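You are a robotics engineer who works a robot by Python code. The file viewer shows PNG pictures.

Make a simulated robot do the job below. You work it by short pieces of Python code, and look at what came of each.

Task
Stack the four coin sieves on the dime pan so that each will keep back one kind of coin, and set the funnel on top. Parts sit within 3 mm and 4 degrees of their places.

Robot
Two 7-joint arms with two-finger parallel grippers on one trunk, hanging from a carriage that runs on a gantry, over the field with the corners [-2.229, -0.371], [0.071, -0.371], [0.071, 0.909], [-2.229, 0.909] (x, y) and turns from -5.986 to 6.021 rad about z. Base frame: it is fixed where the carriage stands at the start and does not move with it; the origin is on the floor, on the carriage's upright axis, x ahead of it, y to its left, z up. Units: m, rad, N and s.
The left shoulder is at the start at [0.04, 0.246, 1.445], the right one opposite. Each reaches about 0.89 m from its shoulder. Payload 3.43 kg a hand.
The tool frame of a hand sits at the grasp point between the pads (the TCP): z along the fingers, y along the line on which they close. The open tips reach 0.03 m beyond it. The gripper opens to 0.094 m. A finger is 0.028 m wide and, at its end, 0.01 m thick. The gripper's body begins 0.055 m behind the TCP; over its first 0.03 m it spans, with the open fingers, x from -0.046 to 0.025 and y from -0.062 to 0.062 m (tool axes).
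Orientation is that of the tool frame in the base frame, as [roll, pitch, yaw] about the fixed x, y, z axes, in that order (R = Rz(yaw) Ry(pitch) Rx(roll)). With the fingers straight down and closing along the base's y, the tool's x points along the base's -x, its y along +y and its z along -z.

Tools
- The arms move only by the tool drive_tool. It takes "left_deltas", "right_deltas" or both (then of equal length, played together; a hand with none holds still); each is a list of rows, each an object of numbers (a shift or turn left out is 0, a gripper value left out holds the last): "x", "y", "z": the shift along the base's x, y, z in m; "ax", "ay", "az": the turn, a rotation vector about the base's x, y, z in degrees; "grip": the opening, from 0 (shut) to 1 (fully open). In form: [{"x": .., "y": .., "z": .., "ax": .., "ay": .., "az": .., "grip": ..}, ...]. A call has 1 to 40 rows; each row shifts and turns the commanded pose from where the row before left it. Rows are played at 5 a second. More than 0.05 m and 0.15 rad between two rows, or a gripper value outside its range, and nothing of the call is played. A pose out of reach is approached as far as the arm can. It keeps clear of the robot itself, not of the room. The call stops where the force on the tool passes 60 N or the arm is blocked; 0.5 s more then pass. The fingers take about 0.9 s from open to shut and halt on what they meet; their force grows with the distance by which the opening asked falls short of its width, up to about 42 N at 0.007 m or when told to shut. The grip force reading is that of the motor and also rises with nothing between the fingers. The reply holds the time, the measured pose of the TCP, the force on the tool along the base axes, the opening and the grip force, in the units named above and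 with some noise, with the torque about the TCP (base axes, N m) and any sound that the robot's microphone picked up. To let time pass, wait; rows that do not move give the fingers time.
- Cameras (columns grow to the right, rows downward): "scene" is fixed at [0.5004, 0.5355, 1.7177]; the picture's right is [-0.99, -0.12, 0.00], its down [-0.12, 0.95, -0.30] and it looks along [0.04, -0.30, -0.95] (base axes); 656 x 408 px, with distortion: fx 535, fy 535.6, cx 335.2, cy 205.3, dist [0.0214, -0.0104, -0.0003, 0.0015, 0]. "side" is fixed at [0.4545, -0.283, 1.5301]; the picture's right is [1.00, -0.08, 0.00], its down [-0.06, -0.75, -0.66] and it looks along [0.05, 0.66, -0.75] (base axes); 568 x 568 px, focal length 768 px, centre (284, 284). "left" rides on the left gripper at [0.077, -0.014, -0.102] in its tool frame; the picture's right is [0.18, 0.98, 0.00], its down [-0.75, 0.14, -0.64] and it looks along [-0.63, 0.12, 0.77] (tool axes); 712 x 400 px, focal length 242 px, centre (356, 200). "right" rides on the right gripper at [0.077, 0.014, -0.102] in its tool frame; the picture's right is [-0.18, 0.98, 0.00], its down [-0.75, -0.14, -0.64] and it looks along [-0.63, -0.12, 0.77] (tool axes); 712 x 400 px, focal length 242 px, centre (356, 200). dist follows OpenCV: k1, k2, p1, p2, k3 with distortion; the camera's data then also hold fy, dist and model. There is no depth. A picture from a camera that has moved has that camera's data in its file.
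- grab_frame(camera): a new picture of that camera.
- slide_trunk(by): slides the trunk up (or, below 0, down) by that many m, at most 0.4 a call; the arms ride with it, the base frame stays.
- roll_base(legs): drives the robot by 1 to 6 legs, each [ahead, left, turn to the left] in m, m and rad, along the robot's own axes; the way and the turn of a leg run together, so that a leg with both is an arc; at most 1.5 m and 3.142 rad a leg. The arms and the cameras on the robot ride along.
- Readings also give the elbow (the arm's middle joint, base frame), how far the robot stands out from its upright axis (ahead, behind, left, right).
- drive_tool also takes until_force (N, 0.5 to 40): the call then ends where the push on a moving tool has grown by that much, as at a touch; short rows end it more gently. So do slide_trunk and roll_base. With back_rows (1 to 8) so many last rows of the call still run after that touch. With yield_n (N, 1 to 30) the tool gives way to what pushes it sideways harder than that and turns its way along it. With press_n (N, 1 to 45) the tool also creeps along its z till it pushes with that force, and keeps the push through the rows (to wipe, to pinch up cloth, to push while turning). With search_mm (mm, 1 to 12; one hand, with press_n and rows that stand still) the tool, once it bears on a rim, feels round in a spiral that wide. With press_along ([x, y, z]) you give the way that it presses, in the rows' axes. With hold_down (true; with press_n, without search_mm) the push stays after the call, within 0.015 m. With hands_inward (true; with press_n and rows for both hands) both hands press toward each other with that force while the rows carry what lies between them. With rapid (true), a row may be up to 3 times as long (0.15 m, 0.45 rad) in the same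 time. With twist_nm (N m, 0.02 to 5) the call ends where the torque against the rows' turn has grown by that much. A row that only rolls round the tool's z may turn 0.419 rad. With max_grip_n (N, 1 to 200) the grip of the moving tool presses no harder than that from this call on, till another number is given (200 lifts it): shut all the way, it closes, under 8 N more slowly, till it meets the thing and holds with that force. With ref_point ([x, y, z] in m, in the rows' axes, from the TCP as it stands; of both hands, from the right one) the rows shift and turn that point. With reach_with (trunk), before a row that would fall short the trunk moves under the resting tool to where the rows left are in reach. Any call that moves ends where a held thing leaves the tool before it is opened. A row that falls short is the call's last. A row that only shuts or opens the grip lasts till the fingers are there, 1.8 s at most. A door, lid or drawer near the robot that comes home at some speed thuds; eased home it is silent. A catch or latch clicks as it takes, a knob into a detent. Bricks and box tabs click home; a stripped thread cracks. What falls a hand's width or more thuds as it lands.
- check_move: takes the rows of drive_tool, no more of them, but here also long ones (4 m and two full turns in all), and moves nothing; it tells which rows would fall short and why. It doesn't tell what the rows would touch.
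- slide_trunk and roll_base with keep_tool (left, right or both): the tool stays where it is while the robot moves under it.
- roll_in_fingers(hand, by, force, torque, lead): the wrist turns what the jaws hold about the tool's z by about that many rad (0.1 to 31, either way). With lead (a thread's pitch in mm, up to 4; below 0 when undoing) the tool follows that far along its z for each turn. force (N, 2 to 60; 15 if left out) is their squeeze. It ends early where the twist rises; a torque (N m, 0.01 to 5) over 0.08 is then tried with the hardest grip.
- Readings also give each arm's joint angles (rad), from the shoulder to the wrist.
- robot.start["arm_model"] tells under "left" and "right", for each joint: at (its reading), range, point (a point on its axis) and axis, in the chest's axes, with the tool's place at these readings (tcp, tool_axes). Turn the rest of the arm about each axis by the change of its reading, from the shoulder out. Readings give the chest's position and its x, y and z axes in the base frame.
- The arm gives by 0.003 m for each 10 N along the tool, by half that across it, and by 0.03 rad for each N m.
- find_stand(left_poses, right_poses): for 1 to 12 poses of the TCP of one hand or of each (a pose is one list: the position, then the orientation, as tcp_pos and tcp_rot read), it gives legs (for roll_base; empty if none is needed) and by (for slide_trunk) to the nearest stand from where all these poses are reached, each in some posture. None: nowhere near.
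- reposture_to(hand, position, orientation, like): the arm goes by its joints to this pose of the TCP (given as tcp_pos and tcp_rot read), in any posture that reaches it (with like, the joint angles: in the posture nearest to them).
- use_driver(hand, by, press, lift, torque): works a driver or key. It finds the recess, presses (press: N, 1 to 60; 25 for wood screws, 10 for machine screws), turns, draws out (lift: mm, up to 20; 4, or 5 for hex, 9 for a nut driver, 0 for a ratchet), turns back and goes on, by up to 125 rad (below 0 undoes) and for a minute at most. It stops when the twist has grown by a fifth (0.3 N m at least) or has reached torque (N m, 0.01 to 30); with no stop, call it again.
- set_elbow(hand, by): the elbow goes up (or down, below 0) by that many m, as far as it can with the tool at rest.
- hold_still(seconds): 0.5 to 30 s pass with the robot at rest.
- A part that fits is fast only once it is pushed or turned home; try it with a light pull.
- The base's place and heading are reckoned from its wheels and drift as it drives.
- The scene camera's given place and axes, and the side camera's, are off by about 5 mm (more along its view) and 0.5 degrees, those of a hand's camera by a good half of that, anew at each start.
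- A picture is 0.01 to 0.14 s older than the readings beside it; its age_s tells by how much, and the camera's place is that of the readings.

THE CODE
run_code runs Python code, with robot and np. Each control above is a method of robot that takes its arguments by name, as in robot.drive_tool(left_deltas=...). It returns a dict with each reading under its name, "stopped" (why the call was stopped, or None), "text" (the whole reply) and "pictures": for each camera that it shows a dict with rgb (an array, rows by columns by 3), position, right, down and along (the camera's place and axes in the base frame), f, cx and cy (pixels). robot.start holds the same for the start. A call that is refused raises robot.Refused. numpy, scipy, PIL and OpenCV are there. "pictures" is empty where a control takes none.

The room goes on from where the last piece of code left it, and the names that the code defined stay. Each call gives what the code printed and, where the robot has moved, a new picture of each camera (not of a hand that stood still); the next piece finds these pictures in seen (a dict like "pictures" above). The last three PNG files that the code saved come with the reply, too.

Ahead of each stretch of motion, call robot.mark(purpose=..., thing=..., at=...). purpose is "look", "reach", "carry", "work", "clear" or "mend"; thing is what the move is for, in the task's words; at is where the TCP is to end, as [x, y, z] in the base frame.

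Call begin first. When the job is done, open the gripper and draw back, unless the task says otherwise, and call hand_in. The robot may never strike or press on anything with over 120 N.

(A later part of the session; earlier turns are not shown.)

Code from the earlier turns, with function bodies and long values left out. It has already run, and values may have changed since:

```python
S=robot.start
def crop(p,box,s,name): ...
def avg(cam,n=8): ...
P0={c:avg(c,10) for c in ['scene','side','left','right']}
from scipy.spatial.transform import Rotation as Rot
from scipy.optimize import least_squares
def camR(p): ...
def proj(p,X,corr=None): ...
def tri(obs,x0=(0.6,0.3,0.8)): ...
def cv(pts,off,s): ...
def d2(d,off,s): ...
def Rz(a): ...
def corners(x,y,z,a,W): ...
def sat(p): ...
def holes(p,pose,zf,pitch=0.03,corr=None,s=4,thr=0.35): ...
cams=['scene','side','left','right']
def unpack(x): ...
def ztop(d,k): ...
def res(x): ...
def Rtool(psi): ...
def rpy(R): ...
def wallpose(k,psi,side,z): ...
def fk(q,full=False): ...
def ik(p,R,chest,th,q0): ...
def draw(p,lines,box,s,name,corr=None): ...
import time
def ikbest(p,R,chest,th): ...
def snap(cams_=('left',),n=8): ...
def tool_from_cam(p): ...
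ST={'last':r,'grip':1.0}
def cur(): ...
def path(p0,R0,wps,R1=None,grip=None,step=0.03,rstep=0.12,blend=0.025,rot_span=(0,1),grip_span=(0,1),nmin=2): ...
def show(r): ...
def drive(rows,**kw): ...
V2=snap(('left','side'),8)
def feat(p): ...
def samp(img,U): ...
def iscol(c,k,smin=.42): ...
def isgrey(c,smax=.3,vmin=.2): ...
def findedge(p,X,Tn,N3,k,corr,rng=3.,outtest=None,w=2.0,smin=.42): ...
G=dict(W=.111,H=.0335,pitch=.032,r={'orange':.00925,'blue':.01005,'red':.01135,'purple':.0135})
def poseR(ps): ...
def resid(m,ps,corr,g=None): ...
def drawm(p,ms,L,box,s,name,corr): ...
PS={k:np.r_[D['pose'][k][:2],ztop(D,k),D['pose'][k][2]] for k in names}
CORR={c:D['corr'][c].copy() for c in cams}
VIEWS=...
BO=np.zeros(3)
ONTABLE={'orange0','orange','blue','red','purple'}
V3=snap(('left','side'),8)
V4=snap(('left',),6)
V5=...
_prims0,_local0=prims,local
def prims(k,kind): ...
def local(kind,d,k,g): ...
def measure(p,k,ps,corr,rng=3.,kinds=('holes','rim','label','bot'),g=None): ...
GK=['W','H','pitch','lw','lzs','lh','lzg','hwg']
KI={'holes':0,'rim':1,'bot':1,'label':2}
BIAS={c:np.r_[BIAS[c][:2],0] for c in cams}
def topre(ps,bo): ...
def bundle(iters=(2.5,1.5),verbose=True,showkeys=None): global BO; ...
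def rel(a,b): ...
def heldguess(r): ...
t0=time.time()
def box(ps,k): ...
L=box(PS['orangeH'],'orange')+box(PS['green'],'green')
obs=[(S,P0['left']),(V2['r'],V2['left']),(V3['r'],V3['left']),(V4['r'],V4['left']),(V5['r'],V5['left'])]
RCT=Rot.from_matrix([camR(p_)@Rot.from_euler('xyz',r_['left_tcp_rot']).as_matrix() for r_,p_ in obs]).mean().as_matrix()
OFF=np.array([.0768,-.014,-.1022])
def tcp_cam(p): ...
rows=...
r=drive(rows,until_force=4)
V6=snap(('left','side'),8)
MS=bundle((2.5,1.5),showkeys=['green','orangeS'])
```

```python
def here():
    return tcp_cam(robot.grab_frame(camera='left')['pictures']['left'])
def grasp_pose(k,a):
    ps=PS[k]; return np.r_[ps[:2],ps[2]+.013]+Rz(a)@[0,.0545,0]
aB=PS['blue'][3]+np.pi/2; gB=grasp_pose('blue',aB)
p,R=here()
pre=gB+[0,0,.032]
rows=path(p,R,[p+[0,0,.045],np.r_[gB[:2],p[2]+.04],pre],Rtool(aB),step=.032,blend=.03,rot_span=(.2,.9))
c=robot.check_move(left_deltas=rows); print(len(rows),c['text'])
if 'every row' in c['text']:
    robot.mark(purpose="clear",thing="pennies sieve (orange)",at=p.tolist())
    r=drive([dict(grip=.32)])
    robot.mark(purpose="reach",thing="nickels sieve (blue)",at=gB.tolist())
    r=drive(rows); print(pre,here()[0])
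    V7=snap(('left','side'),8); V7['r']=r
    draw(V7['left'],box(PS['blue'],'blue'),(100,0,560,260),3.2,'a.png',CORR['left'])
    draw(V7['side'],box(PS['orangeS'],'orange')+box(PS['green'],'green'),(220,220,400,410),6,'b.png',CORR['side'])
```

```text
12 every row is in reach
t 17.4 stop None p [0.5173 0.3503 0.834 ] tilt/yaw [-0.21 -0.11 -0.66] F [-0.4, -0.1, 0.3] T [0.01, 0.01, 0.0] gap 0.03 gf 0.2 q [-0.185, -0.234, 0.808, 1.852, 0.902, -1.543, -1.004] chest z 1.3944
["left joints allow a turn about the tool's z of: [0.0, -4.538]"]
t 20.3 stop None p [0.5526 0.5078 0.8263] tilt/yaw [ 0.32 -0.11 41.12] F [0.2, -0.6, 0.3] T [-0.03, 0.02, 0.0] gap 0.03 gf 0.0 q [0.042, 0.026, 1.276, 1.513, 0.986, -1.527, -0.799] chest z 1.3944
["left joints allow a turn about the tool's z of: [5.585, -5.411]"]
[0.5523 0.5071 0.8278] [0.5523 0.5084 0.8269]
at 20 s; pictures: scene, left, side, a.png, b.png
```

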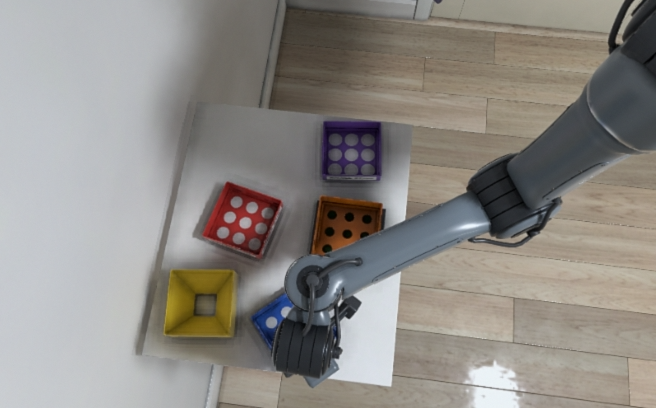

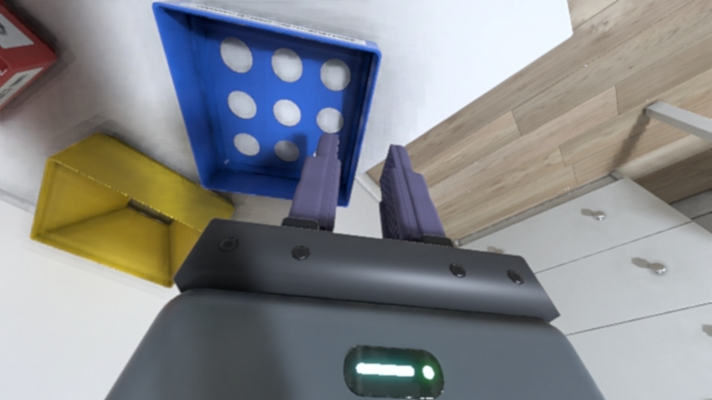

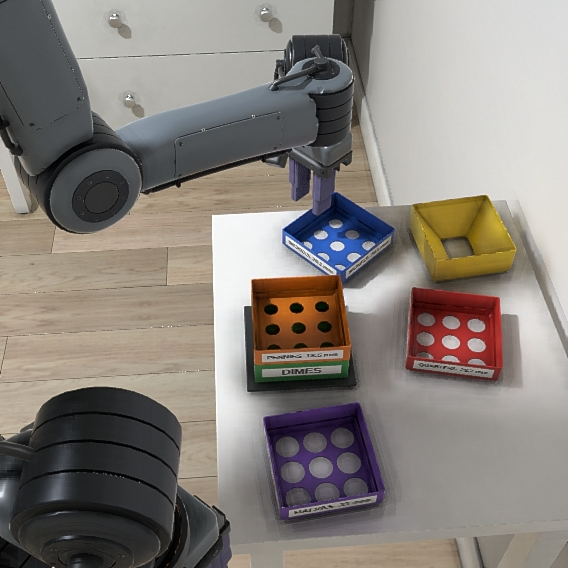

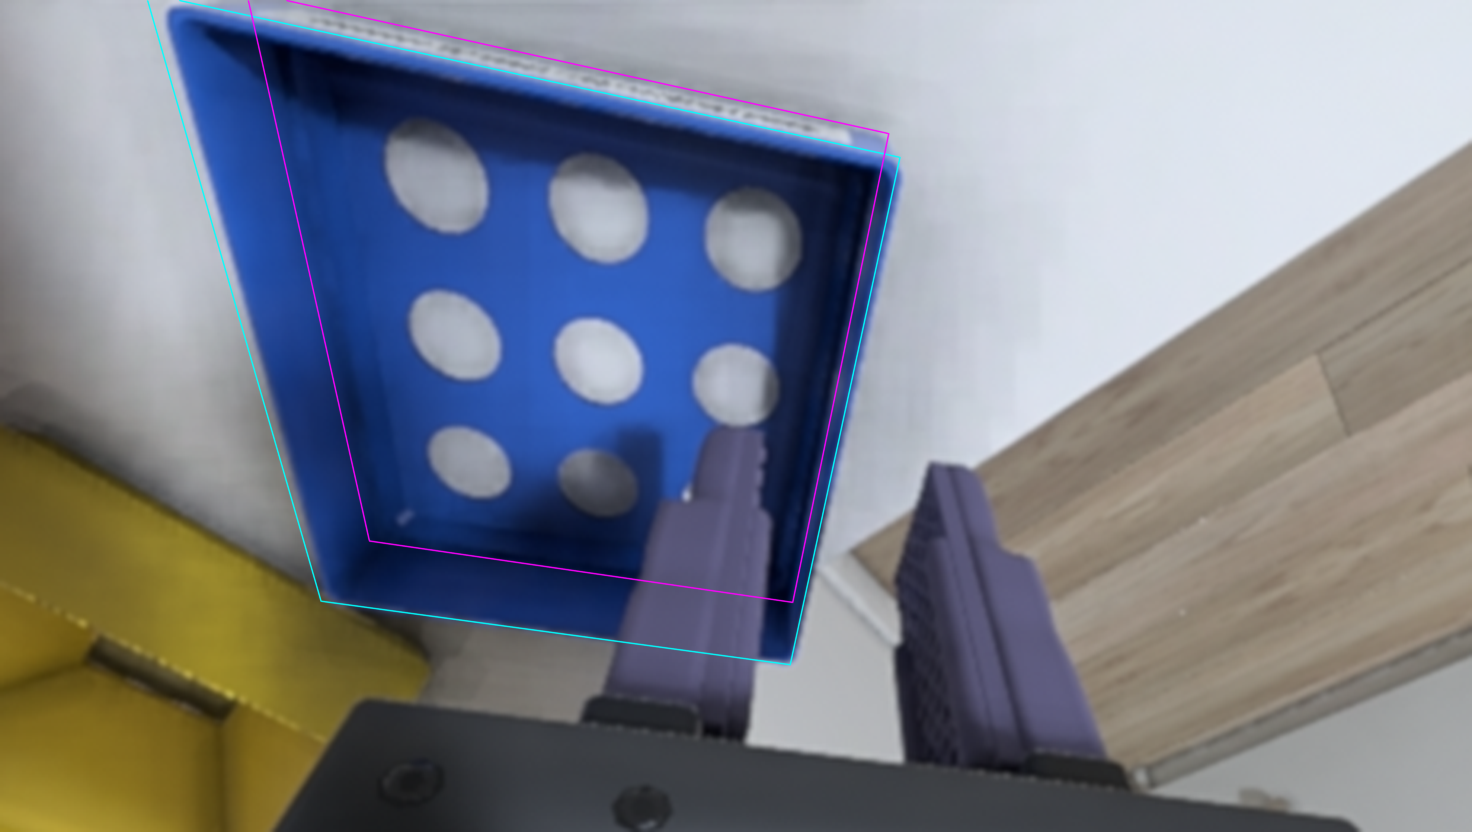

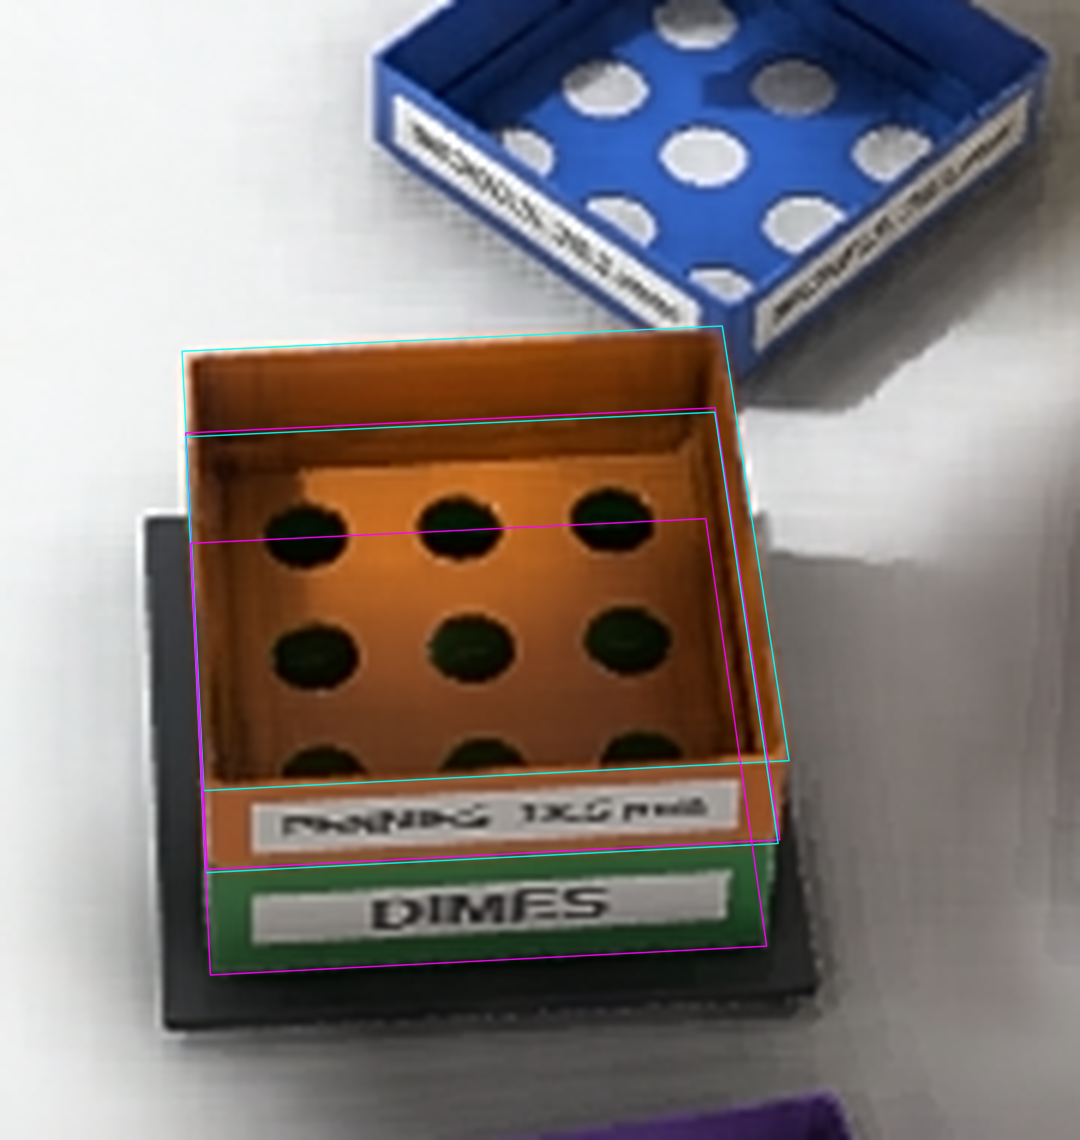

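```python
PS['orangeF']=PS['orangeS'][:4].copy()
VIEWS.append(dict(p=V7['left'],m={'blue':'blue','yellow':'yellow','red':'red'},e=np.zeros(6)))
VIEWS.append(dict(p=V7['side'],m={'orange':'orangeF','green':'green','blue':'blue','red':'red','purple':'purple'},e=np.zeros(6)))
MS=bundle((3,1.5),showkeys=['green','orangeF','blue']); rel('orangeF','green')
def locate(p,k,key,tilt=False):
    """pose of one part as this hand picture alone shows it"""
    ps=PS[key].copy() if isinstance(key,str) else key.copy()
    if tilt and len(ps)==4: ps=np.r_[ps,0,0]
    for rng in(4,2):
        ms=measure(p,k,ps,CORR['left'],rng)
        s=least_squares(lambda x:np.concatenate([resid(m,x,CORR['left'])+BIAS['left'][KI[m['kind']]] for m in ms]),ps,loss='soft_l1',f_scale=.4,x_scale=.001); ps=s.x
    return ps,len(s.fun),np.median(np.abs(s.fun))
def pick_and_hover(k,label,V,nq,below):
    ps,n,med=locate(V['left'],k,k); print('seen',ps,n,med); assert n>100 and med<.5
    a=ps[3]+nq*np.pi/2; gp=np.r_[ps[:2],ps[2]+.013]+Rz(a)@[0,.0545,0]
    p,R=here(); robot.mark(purpose="reach",thing=label,at=gp.tolist())
    r=drive(path(p,R,[gp],Rtool(a),step=.012,rot_span=(0,.6))); assert r['stopped'] is None
    r=drive([dict(grip=0.)]); assert r['stopped'] is None and r['left_finger_force']>10
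    Vg=snap(('left',),4); p,R=tcp_cam(Vg['left'])
    ph,n,med=locate(Vg['left'],k,np.r_[ps[:3],a],True); print('held',ph,n,med); assert n>100 and med<.5
    ih=R.T@(ph[:3]-p); da=ph[3]-Rot.from_matrix(R@Rtool(0).T).as_euler('xyz')[2]; print('in hand',ih,np.degrees(da))
    g=PS['green']; R1=Rtool(g[3]-da); hov=np.r_[g[:2],PS[below][2]+.044]-R1@ih
    robot.mark(purpose="carry",thing=label+" onto the stack",at=(hov-[0,0,.0175]).tolist())
    zc=hov[2]+.018
    rows=path(p,R,[np.r_[p[:2],zc],np.r_[hov[:2],zc],hov],R1,step=.032,blend=.03,rot_span=(.3,.9))
    c=robot.check_move(left_deltas=rows); print(len(rows),c['text']); ST['rows']=rows
    if 'every row' not in c['text']: return None
    r=drive(rows); W=snap(('left','side'),8); W['r']=r; p,R=tcp_cam(W['left']); print(hov,p)
    PS[k+'H']=np.r_[p+R@ih,Rot.from_matrix(R@Rtool(0).T).as_euler('xyz')[2]+da,0,0]
    return W
V8=pick_and_hover('blue',"nickels sieve (blue)",V7,1,'orangeF')
```

```text
n 8570 med px 0.15657169405679075
scene [ 0.388  -1.6653 -7.1361] [ 0.0957  0.4752 -0.2072] bias [ 0.002  -0.1575  0.    ] sd [1.9166 2.1184 1.673 ]
side [-0.3892  1.1928 -2.3197] [-0.1471  0.028   0.1665] bias [ 0.2267 -0.2937 -0.2002] sd [1.1623 1.2234 1.4195]
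left [-1.9429  0.6382 -0.2323] [ 0.0596  0.1254 -0.0803] bias [ 0.2288 -0.445  -0.4896] sd [0.4924 0.9673 1.1788]
right [-1.8854 -1.6928  0.7234] [-0.0282  0.0158  0.1207] bias [ 0.2422 -0.1768 -0.1597] sd [0.8186 1.1642 1.3136]
green [0.5162 0.2946 0.7925] [-0.644] sd [0.4831 0.4907 1.487 ]
orangeF [0.5167 0.2967 0.8168] [-0.5981] sd [0.5196 1.3206 2.1177]
blue [0.5874 0.4665 0.7827] [-48.895] sd [0.561  0.5549 1.4883]
e [[-0.24, 0.67, -0.43, 0.06, 0.02, 0.09], [0.18, -0.3, 0.14, -0.01, -0.08, -0.01], [-0.26, 0.14, -0.37, -0.04, 0.03, 0.06]]
[ 0.0017 -0.0006  0.0003] {'W': 0.1125, 'H': 0.0328, 'pitch': 0.0321, 'lw': 0.0942, 'lzs': -0.0128, 'lh': 0.0159, 'lzg': -0.0168, 'hwg': 0.0355}
orangeF - green mm [ 0.5284  2.0888 24.3051] deg 0.05 sd [0.2331 1.2513 1.5656] 0.19
seen [ 0.5872  0.4669  0.7823 -0.8532] 197 0.17425769202877872
t 21.5 stop None p [0.5517 0.5087 0.7955] tilt/yaw [ 0.32 -0.11 41.12] F [0.8, 0.2, -0.6] T [0.0, -0.01, -0.01] gap 0.03 gf 0.1 q [0.15, 0.024, 1.408, 1.414, 0.932, -1.388, -0.871] chest z 1.394
["left joints allow a turn about the tool's z of: [5.76, -5.236]"]
t 23.7 stop None p [0.5515 0.5087 0.7954] tilt/yaw [ 0.32 -0.11 41.12] F [0.0, -0.4, 0.4] T [0.01, -0.08, -0.02] gap 0.0008 gf 38.0 q [0.15, 0.024, 1.41, 1.414, 0.93, -1.388, -0.871] chest z 1.394
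["left joints allow a turn about the tool's z of: [5.76, -5.236]"]
held [ 0.5866  0.4672  0.7828  0.7168 -0.005   0.0055] 207 0.25969257990321615
in hand [ 0.0002 -0.0541  0.0132] -0.04991081879484456
14 every row is in reach
t 27.6 stop None p [0.5171 0.3488 0.8728] tilt/yaw [-0.15  0.   -0.38] F [0.2, 0.3, -0.4] T [0.02, 0.0, 0.01] gap 0.0007 gf 36.4 q [-0.284, -0.225, 0.784, 2.002, 0.576, -1.658, -0.646] chest z 1.3947
["left joints allow a turn about the tool's z of: [0.0, -4.014]"]
[0.517  0.3488 0.874 ] [0.517  0.3482 0.8737]
at 28 s; pictures: scene, left, side
```

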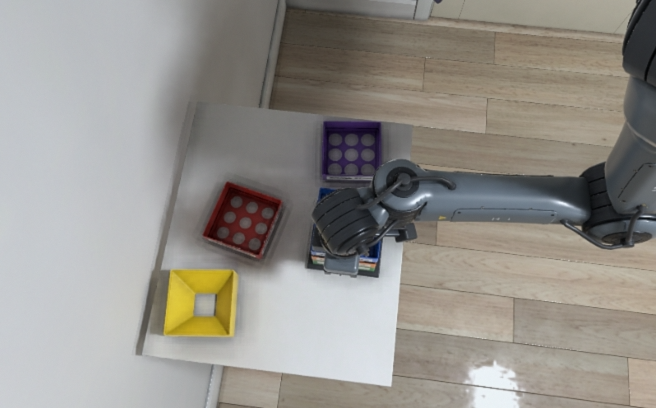

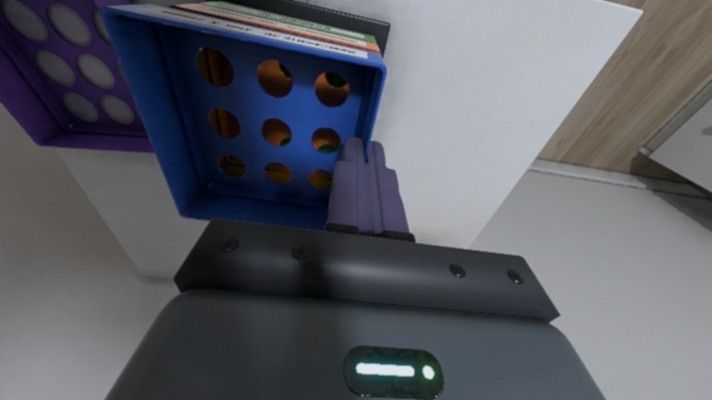

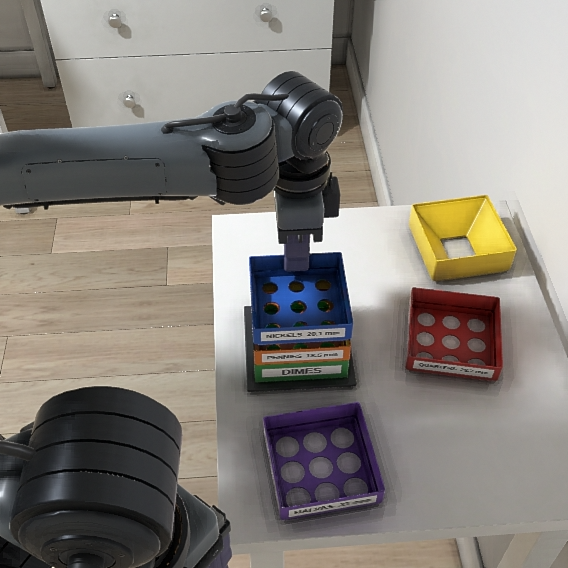

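```python
PS['orangeF']=PS['orangeS'][:4].copy()
for v in VIEWS:
    if v['m'].get('orange')=='orangeF': v['m']['orange']='orangeS'
LB=('label',)
VIEWS.append(dict(p=V8['left'],m={'blue':'blueH','orange':'orangeS','purple':'purple'},kinds={'orange':LB},e=np.zeros(6)))
VIEWS.append(dict(p=V8['side'],m={'blue':'blueH','orange':'orangeS','green':'green'},kinds={'orange':LB,'green':('label','bot')},e=np.zeros(6)))
MS=bundle((2.5,1.5),showkeys=['green','orangeS','blueH']); rel('orangeS','green'); d=rel('blueH','orangeS'); rel('blueH','green')
L=box(PS['blueH'],'blue')+box(PS['orangeS'],'orange')
drawm(V8['left'],MS,L,(90,0,420,230),4.4,'a.png',CORR['left']+VIEWS[-2]['e']); drawm(V8['side'],MS,L,(235,245,370,400),8,'b.png',CORR['side'])
```

```text
n 9186 med px 0.16172011267932962
scene [ 0.5355 -1.7229 -7.011 ] [ 0.0979  0.4851 -0.196 ] bias [ 0.0021 -0.169   0.    ] sd [1.9149 2.1178 1.6559]
side [ 0.1362  1.308  -2.2312] [-0.1541  0.057   0.1653] bias [ 0.2465 -0.3358 -0.1925] sd [1.149  1.2166 1.3972]
left [-1.908   0.5713 -0.2796] [ 0.0696  0.1153 -0.0725] bias [ 0.2701 -0.4633 -0.4924] sd [0.487  0.9659 1.1751]
right [-1.7664 -1.5991  0.7177] [-0.0347  0.015   0.1305] bias [ 0.2429 -0.194  -0.1578] sd [0.8107 1.1615 1.31  ]
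green [0.5162 0.2946 0.7926] [-0.6283] sd [0.4819 0.4892 1.4825]
orangeS [0.5165 0.2948 0.8193] [-0.5079  0.1865  0.0936] sd [0.4811 0.4875 1.4712]
blueH [0.516  0.2942 0.8608] [-0.1668  0.161   0.2496] sd [0.4898 0.5076 1.4683]
e [[0.09, -0.3, 0.18, 0.01, -0.08, -0.0], [-0.31, 0.16, -0.38, -0.04, 0.03, 0.06], [0.33, -0.21, -0.17, -0.01, -0.02, -0.03]]
[ 0.0016 -0.0005  0.0002] {'W': 0.1126, 'H': 0.0328, 'pitch': 0.0321, 'lw': 0.0942, 'lzs': -0.0128, 'lh': 0.0159, 'lzg': -0.0168, 'hwg': 0.0357}
orangeS - green mm [ 0.3189  0.1727 26.7332] deg 0.12 sd [0.129  0.1854 0.2257] 0.12
blueH - orangeS mm [-0.5162 -0.5621 41.5023] deg 0.34 sd [0.1454 0.2066 0.2179] 0.12
blueH - green mm [-0.1973 -0.3893 68.2355] deg 0.46 sd [0.1621 0.2355 0.2763] 0.13
at 28 s; pictures: a.png, b.png
```

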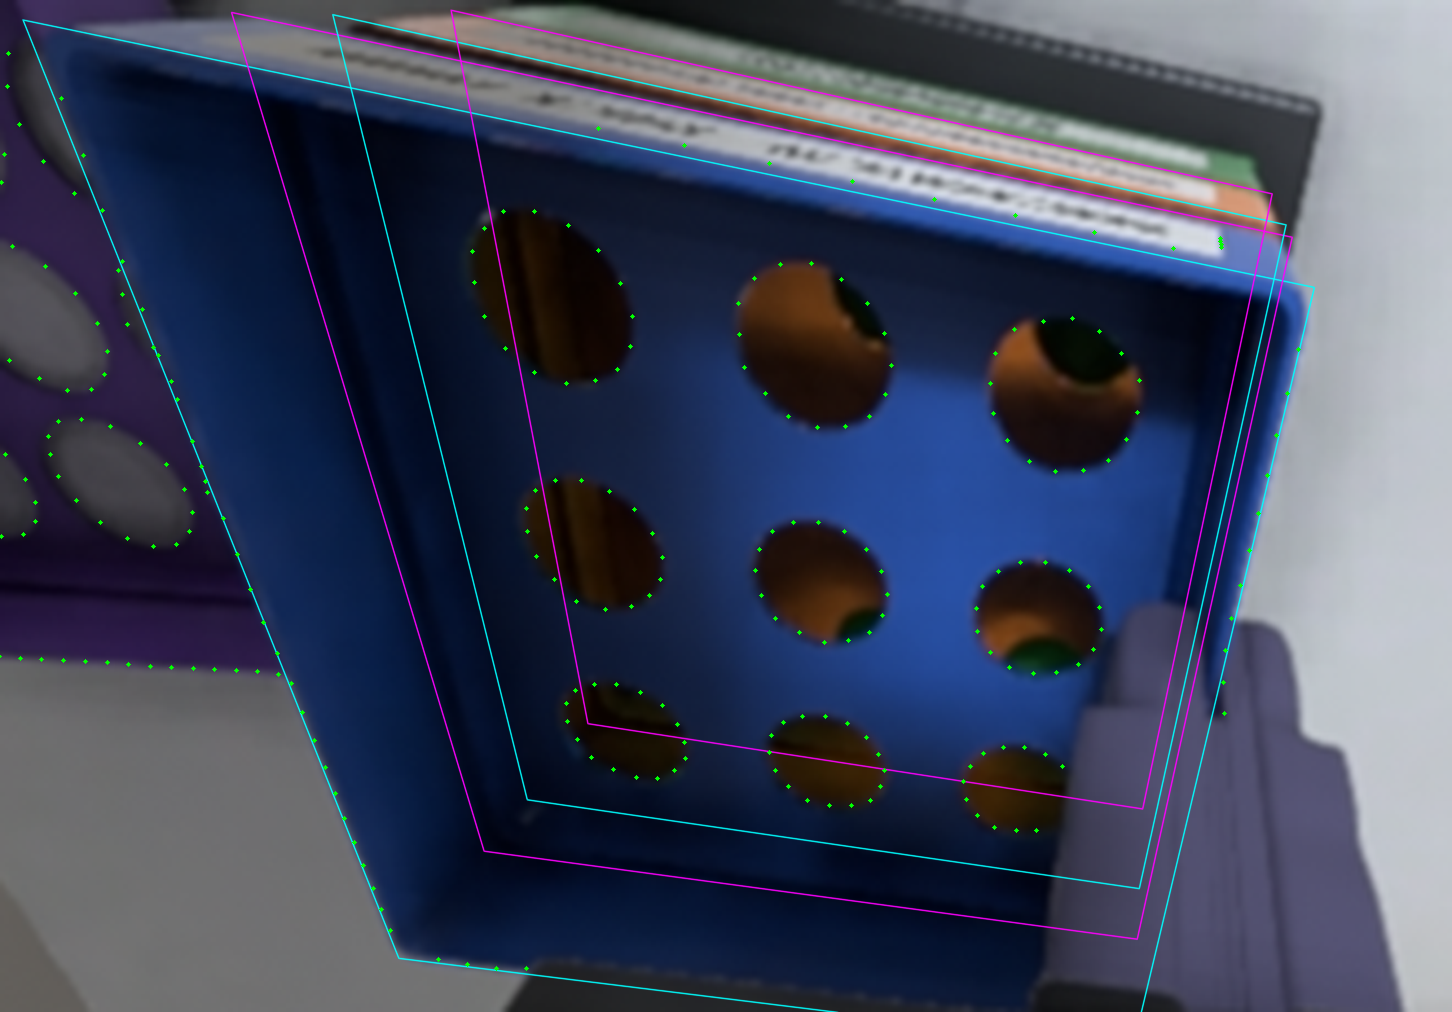

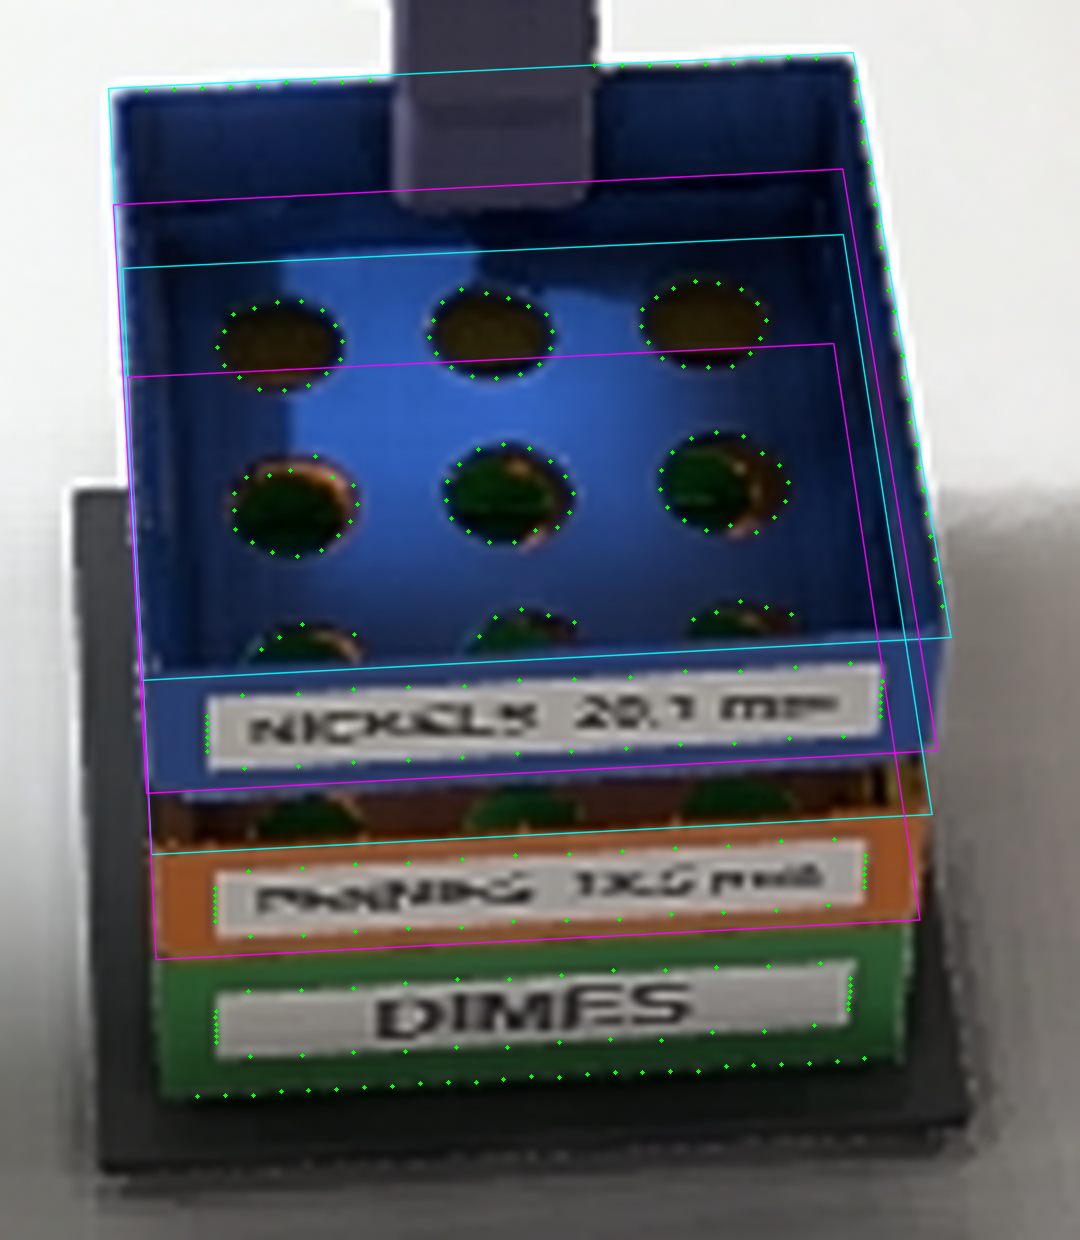

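```python
def seat(k,below,Vh,d,bias=(0,0)):
    dz=d[2]-.0267; da=-d[3]; dx=-d[0]-da*.0542+bias[0]; dy=-d[1]+bias[1]
    n=int(round((dz-.003)/.003)); s=(dz-.003)/n
    rows=[dict(z=-s) for _ in range(n)]+[dict(z=-.0012) for _ in range(7)]
    rows[0].update(x=dx,y=dy,az=float(np.degrees(da)))
    r=drive(rows,until_force=4)
    V=snap(('left','side'),8); V['r']=r
    mv=tcp_cam(V['left'])[0]-tcp_cam(Vh['left'])[0]; print(mv)
    PS[k+'S']=PS[k+'H'].copy(); PS[k+'S'][:3]+=mv; PS[k+'S'][3]+=da
    return V
V9=seat('blue','orangeS',V8,np.array([-.0001,-.0003,.0415,np.radians(.35)]))
VIEWS.append(dict(p=V9['left'],m={'blue':'blueS','orange':'orangeS','purple':'purple'},kinds={'orange':LB},e=np.zeros(6)))
VIEWS.append(dict(p=V9['side'],m={'blue':'blueS','orange':'orangeS','green':'green'},kinds={'orange':LB,'green':('label','bot')},e=np.zeros(6)))
MS=bundle((2.5,1.5),verbose=False); rel('blueS','orangeS'); rel('blueS','green'); print(np.degrees(PS['blueS'][3:]))
crop(V9['side'],(220,220,400,410),6,'b.png')
```

```text
t 30.1 stop stopped in row 10 (left hand): the force on the tool changed by as much as was asked; the commanded pose now lies on the row's line, as far along as the tool got p [0.5177 0.3487 0.8564] tilt/yaw [-0.03  0.06 -0.89] F [-0.1, -0.5, 0.9] T [0.0, -0.08, 0.01] gap 0.0007 gf 36.8 q [-0.258, -0.234, 0.794, 1.951, 0.635, -1.614, -0.726] chest z 1.3945
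["left joints allow a turn about the tool's z of: [0.0, -4.189]", "stopped in row 10 (left hand): the force on the tool changed by as much as was asked; the commanded pose now lies on the row's line, as far along as the tool got"]
[-0.0001  0.0011 -0.0153]
blueS - orangeS mm [-0.3107  0.0945 25.7867] deg -0.28 sd [0.138  0.2129 0.2021] 0.12
blueS - green mm [ 0.0261  0.2127 52.5551] deg -0.18 sd [0.1536 0.2418 0.2618] 0.13
[-0.7947 -0.0482  0.0352]
at 30 s; pictures: scene, left, side, b.png
```

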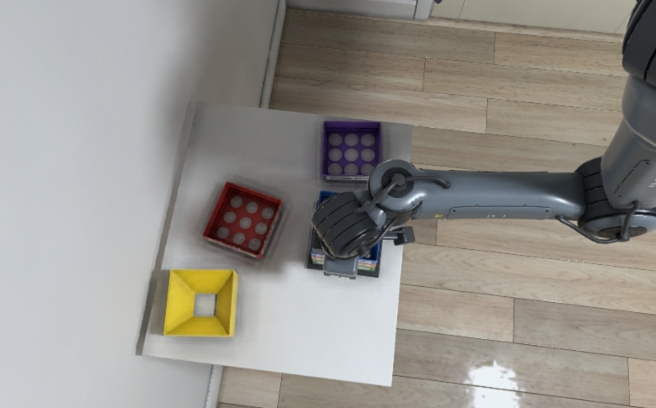

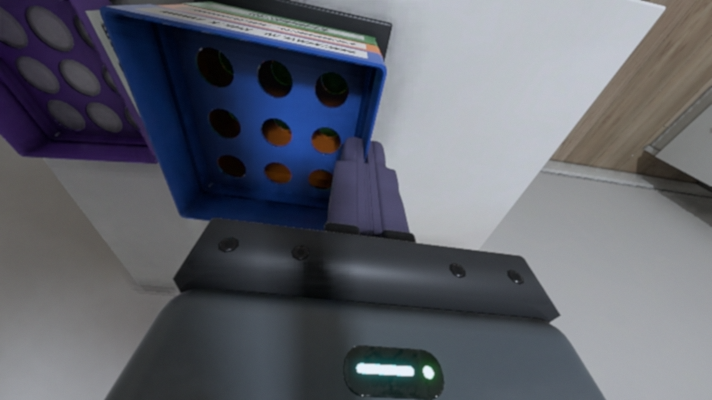

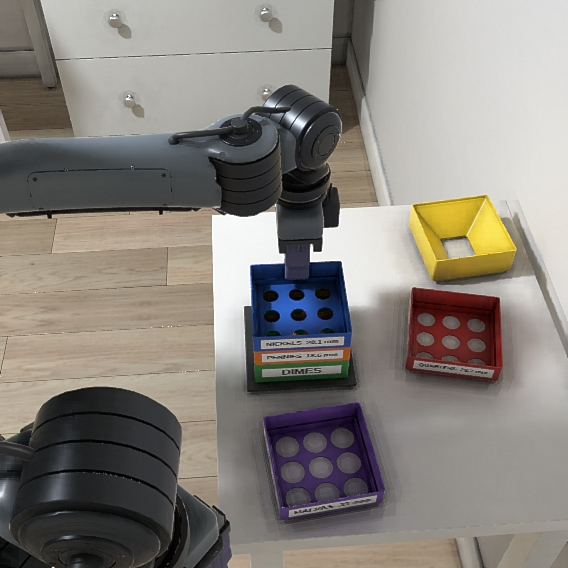

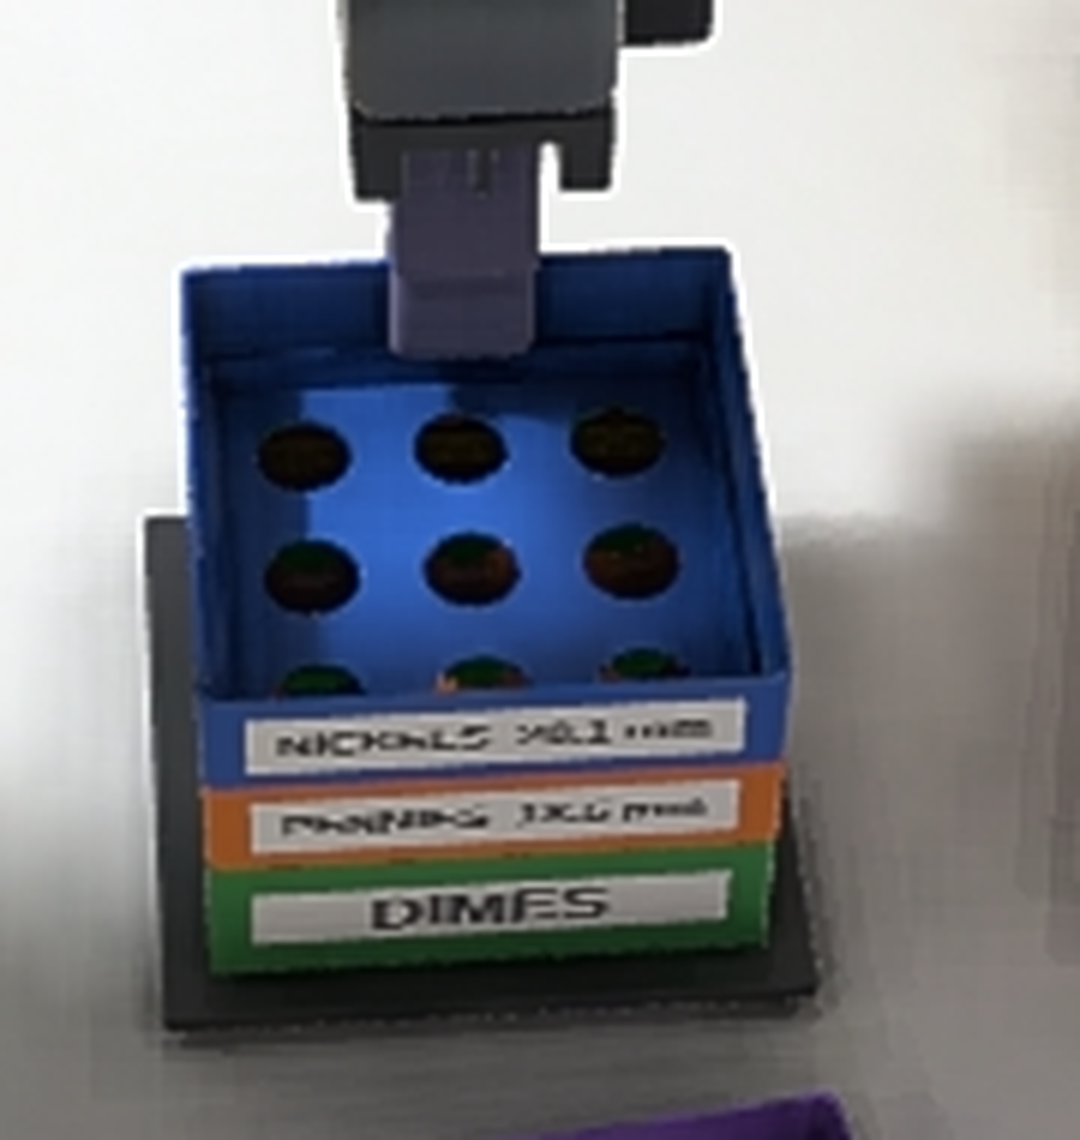

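```python
def release_and_reach(label0,k,label,nq,up=.042):
    a=PS[k][3]+nq*np.pi/2; gp=grasp_pose(k,a); p,R=here(); pre=gp+[0,0,.032]
    rows=path(p,R,[p+[0,0,up],np.r_[gp[:2],p[2]+up-.005],pre],Rtool(a),step=.034,blend=.035,rot_span=(.2,.9))
    c=robot.check_move(left_deltas=rows); print(len(rows),c['text'])
    if 'every row' not in c['text']: return None
    robot.mark(purpose="clear",thing=label0,at=p.tolist())
    r=drive([dict(grip=.32)])
    robot.mark(purpose="reach",thing=label,at=gp.tolist())
    r=drive(rows); print(pre,here()[0])
    V=snap(('left','side'),8); V['r']=r
    return V
V10=release_and_reach("nickels sieve (blue)",'red',"quarters sieve (red)",0)
draw(V10['left'],box(PS['red'],'red'),(100,0,400,230),4,'a.png',CORR['left'])
crop(V10['left'],(400,0,712,260),4.5,'b.png')
```

```text
12 every row is in reach
t 31.0 stop None p [0.5177 0.3486 0.8563] tilt/yaw [-0.03  0.06 -0.89] F [-0.4, -0.4, 0.0] T [0.0, 0.01, -0.02] gap 0.0299 gf 0.1 q [-0.257, -0.234, 0.794, 1.951, 0.635, -1.614, -0.726] chest z 1.3945
["left joints allow a turn about the tool's z of: [0.0, -4.189]"]
t 33.8 stop None p [0.7246 0.3391 0.827 ] tilt/yaw [  0.03   0.11 -13.33] F [0.1, -0.7, -0.3] T [0.01, -0.01, -0.01] gap 0.0299 gf 0.1 q [0.195, 0.169, 0.826, 1.243, 0.412, -1.494, -0.738] chest z 1.3945
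["left joints allow a turn about the tool's z of: [4.712, -5.76]"]
[0.7234 0.3399 0.8277] [0.7241 0.3383 0.8279]
at 34 s; pictures: scene, left, side, a.png, b.png
```

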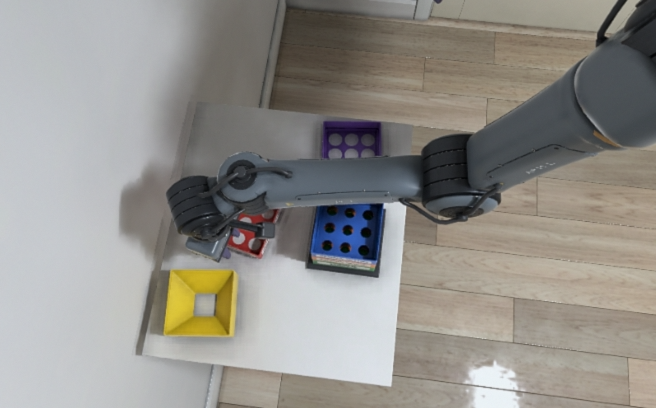

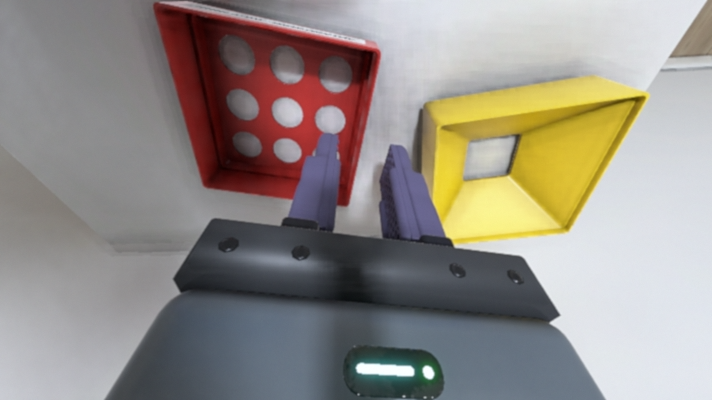

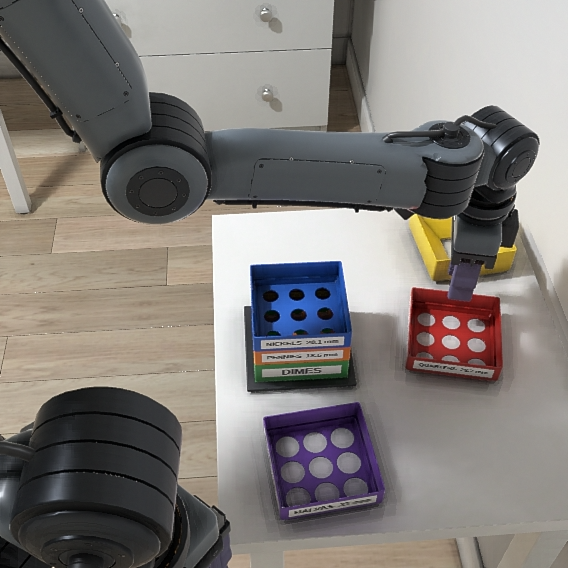

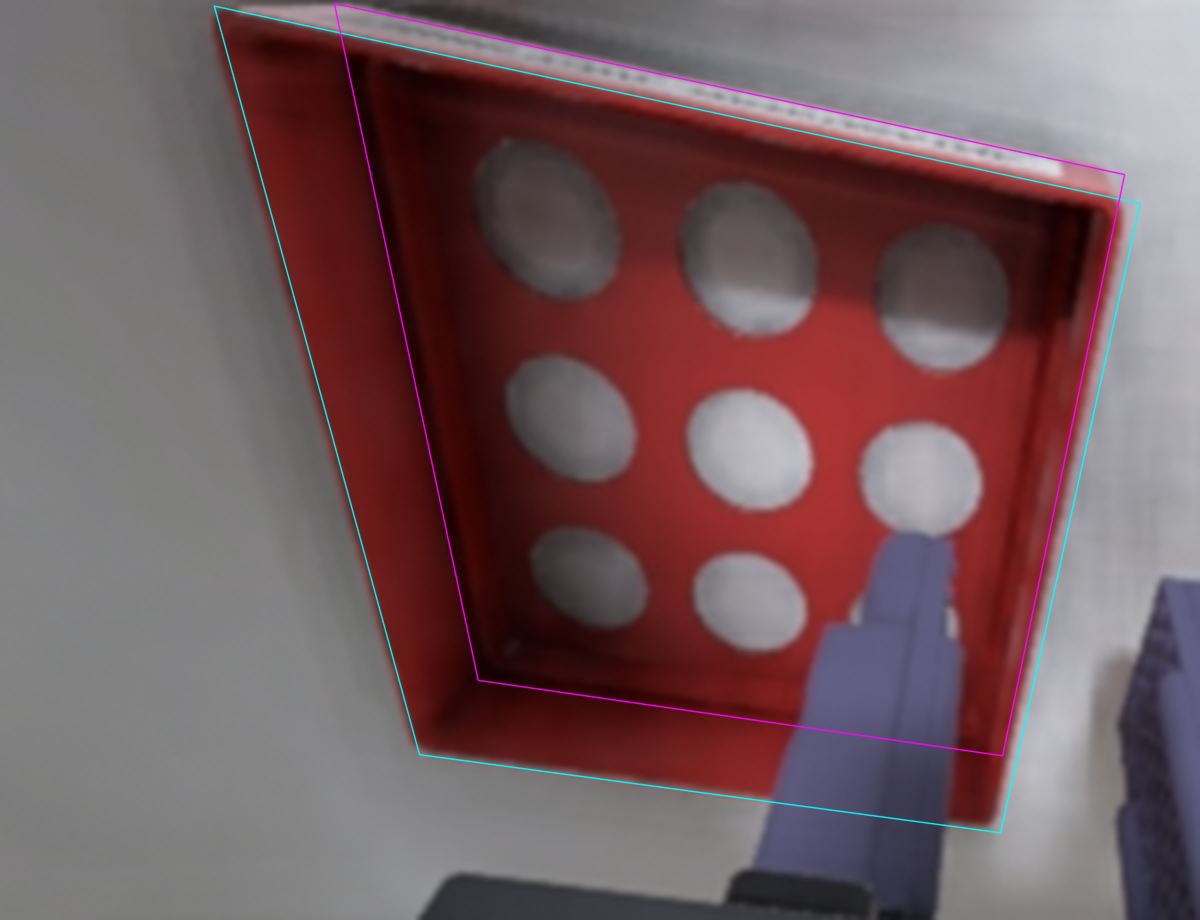

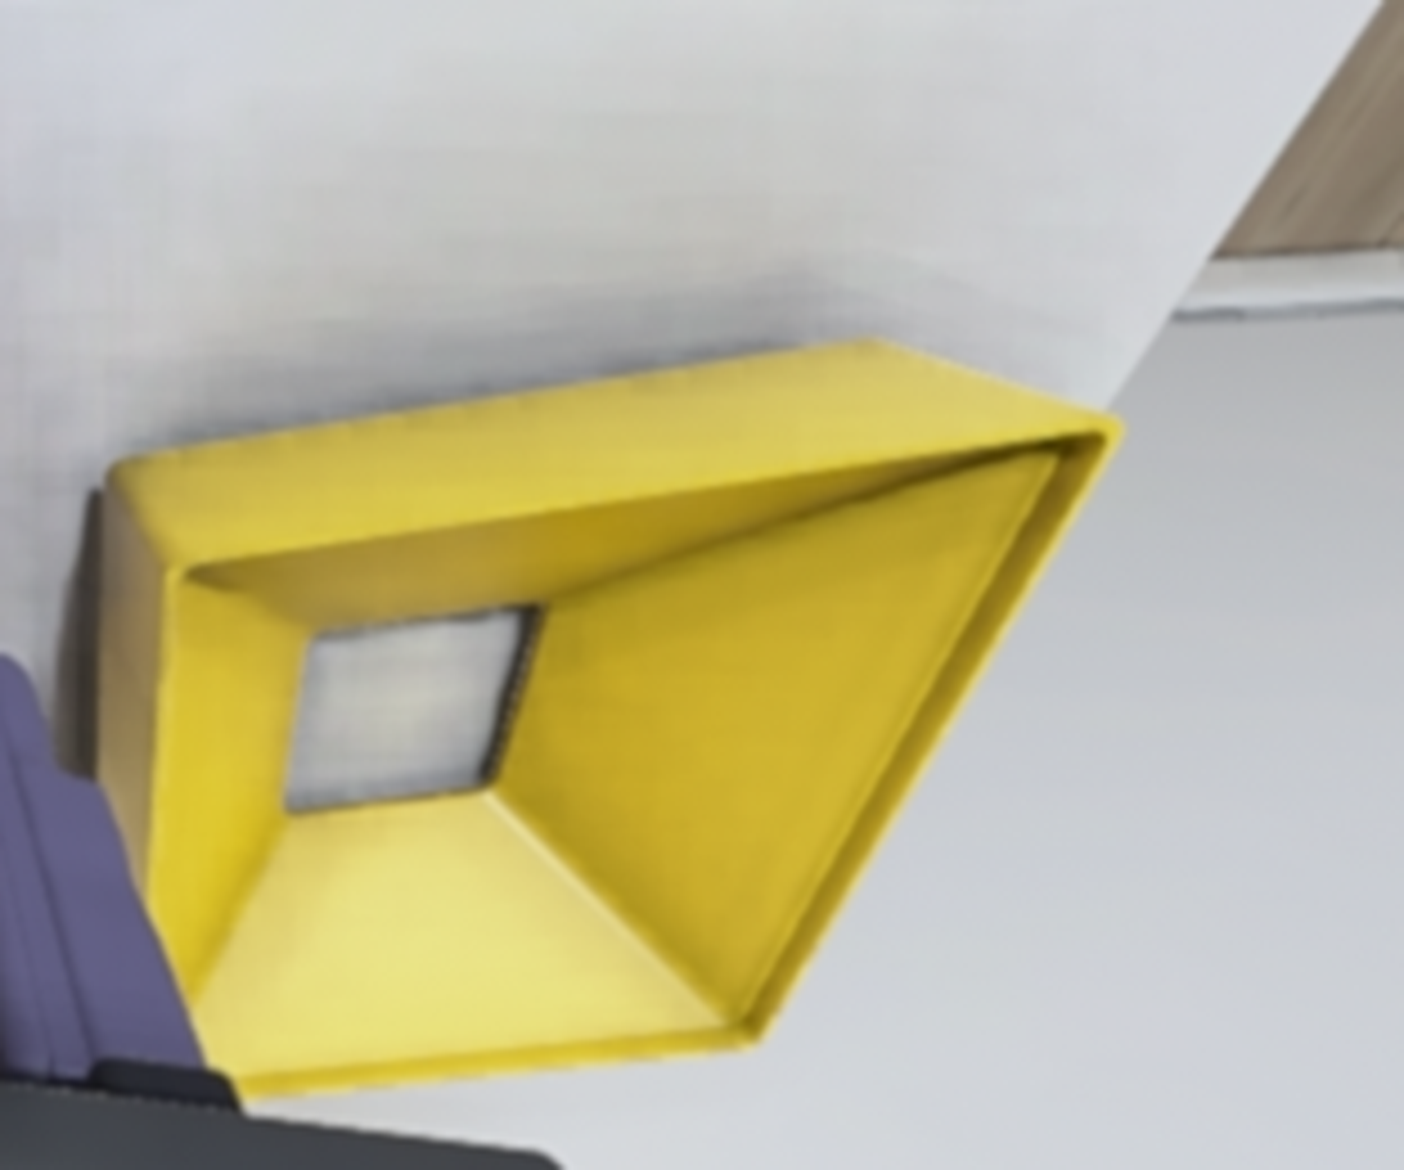

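```python
VIEWS.append(dict(p=V10['left'],m={'red':'red','yellow':'yellow'},e=np.zeros(6)))
VIEWS.append(dict(p=V10['side'],m={'blue':'blueS','orange':'orangeS','green':'green','red':'red'},kinds={'orange':LB,'green':('label','bot')},e=np.zeros(6)))
MS=bundle((3,1.5),showkeys=['green','blueS','red','yellow']); rel('blueS','green')
V11=pick_and_hover('red',"quarters sieve (red)",V10,0,'blueS')
def addstack(V,k,key,below):
    VIEWS.append(dict(p=V['left'],m={k:key,below[-1]:below[-1]+'S',**({'purple':'purple'} if k=='red' else {})},kinds={below[-1]:LB},e=np.zeros(6)))
    VIEWS.append(dict(p=V['side'],m={k:key,'green':'green',**{b:b+'S' for b in below}},kinds={'green':('label','bot'),**{b:LB for b in below}},e=np.zeros(6)))
addstack(V11,'red','redH',['orange','blue'])
MS=bundle((2.5,1.5),verbose=False); d=rel('redH','blueS'); dg=rel('redH','green'); print(np.degrees(PS['redH'][3:]))
L=box(PS['redH'],'red')+box(PS['blueS'],'blue')
drawm(V11['left'],MS,L,(90,0,420,230),4.4,'a.png',CORR['left']+VIEWS[-2]['e']); drawm(V11['side'],MS,L,(235,225,370,400),6,'b.png',CORR['side'])
```

```text
n 10492 med px 0.1672762334352646
scene [ 0.7377 -1.8479 -6.8783] [ 0.1047  0.4794 -0.2219] bias [ 0.0032 -0.1729  0.    ] sd [1.9024 2.1066 1.6231]
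side [-0.2085  1.0522 -2.1528] [-0.1417  0.0508  0.1372] bias [ 0.264  -0.3583 -0.185 ] sd [1.0902 1.1948 1.3502]
left [-1.8061  0.4783 -0.4365] [ 0.0715  0.1247 -0.0893] bias [ 0.3014 -0.4797 -0.497 ] sd [0.4657 0.9547 1.1566]
right [-1.8016 -1.8046  0.5509] [-0.0437  0.0314  0.1161] bias [ 0.2446 -0.2094 -0.1606] sd [0.7851 1.1467 1.2953]
green [0.5159 0.2946 0.7927] [-0.6473] sd [0.4635 0.4725 1.4574]
blueS [0.516  0.2948 0.8452] [-0.8005 -0.0266  0.0525] sd [0.4664 0.4845 1.4462]
red [0.7105 0.2867 0.783 ] [-13.1338] sd [0.5197 0.5357 1.4572]
yellow [0.7556 0.4472 0.7949] [6.305] sd [0.607  0.6105 1.4638]
e [[0.31, -0.23, -0.2, -0.01, -0.01, -0.03], [-0.29, -0.01, 0.27, 0.02, -0.01, 0.02], [0.62, 0.37, -0.02, 0.04, -0.06, -0.02]]
[ 0.0016 -0.0005  0.0003] {'W': 0.1126, 'H': 0.0328, 'pitch': 0.0321, 'lw': 0.0943, 'lzs': -0.0128, 'lh': 0.0159, 'lzg': -0.0168, 'hwg': 0.0357}
blueS - green mm [ 0.0482  0.2079 52.49  ] deg -0.15 sd [0.1357 0.2209 0.2486] 0.12
seen [ 0.71    0.2859  0.7828 -0.2286] 198 0.19235165698228887
t 35.0 stop None p [0.7231 0.3383 0.7952] tilt/yaw [  0.03   0.11 -13.33] F [-0.2, 0.1, -0.7] T [-0.02, -0.04, -0.03] gap 0.0299 gf 0.0 q [0.225, 0.168, 0.867, 1.129, 0.377, -1.389, -0.738] chest z 1.3945
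["left joints allow a turn about the tool's z of: [4.712, -5.76]"]
t 36.3 stop None p [0.722  0.3399 0.7958] tilt/yaw [  0.03   0.06 -12.98] F [-0.1, -1.2, -0.5] T [0.02, 0.01, 0.01] gap 0.0006 gf 41.7 q [0.223, 0.166, 0.869, 1.131, 0.379, -1.391, -0.735] chest z 1.3945
["left joints allow a turn about the tool's z of: [4.712, -5.76]"]
held [ 0.7106  0.2849  0.785  -0.2245  0.0058  0.0025] 186 0.20365413027296514
in hand [-0.001  -0.0542  0.012 ] 0.018755783180934054
14 every row is in reach
t 41.5 stop None p [0.5159 0.3522 0.8995] tilt/yaw [ 0.09 -0.11 -1.18] F [-0.1, -0.2, -0.8] T [0.0, -0.01, 0.02] gap 0.0005 gf 41.7 q [-0.915, 0.932, 0.443, 2.026, -1.21, -0.585, 2.22] chest z 1.3943
["left joints allow a turn about the tool's z of: [5.236, -0.873]"]
[0.5156 0.3489 0.9011] [0.5155 0.3495 0.9003]
redH - blueS mm [-0.3795  1.3799 43.077 ] deg -0.11 sd [0.1348 0.2286 0.2314] 0.11
redH - green mm [-0.3203  1.5059 95.5457] deg -0.27 sd [0.1526 0.2433 0.282 ] 0.12
[-0.8929  0.4865 -0.1383]
at 42 s; pictures: scene, left, side, a.png, b.png
```

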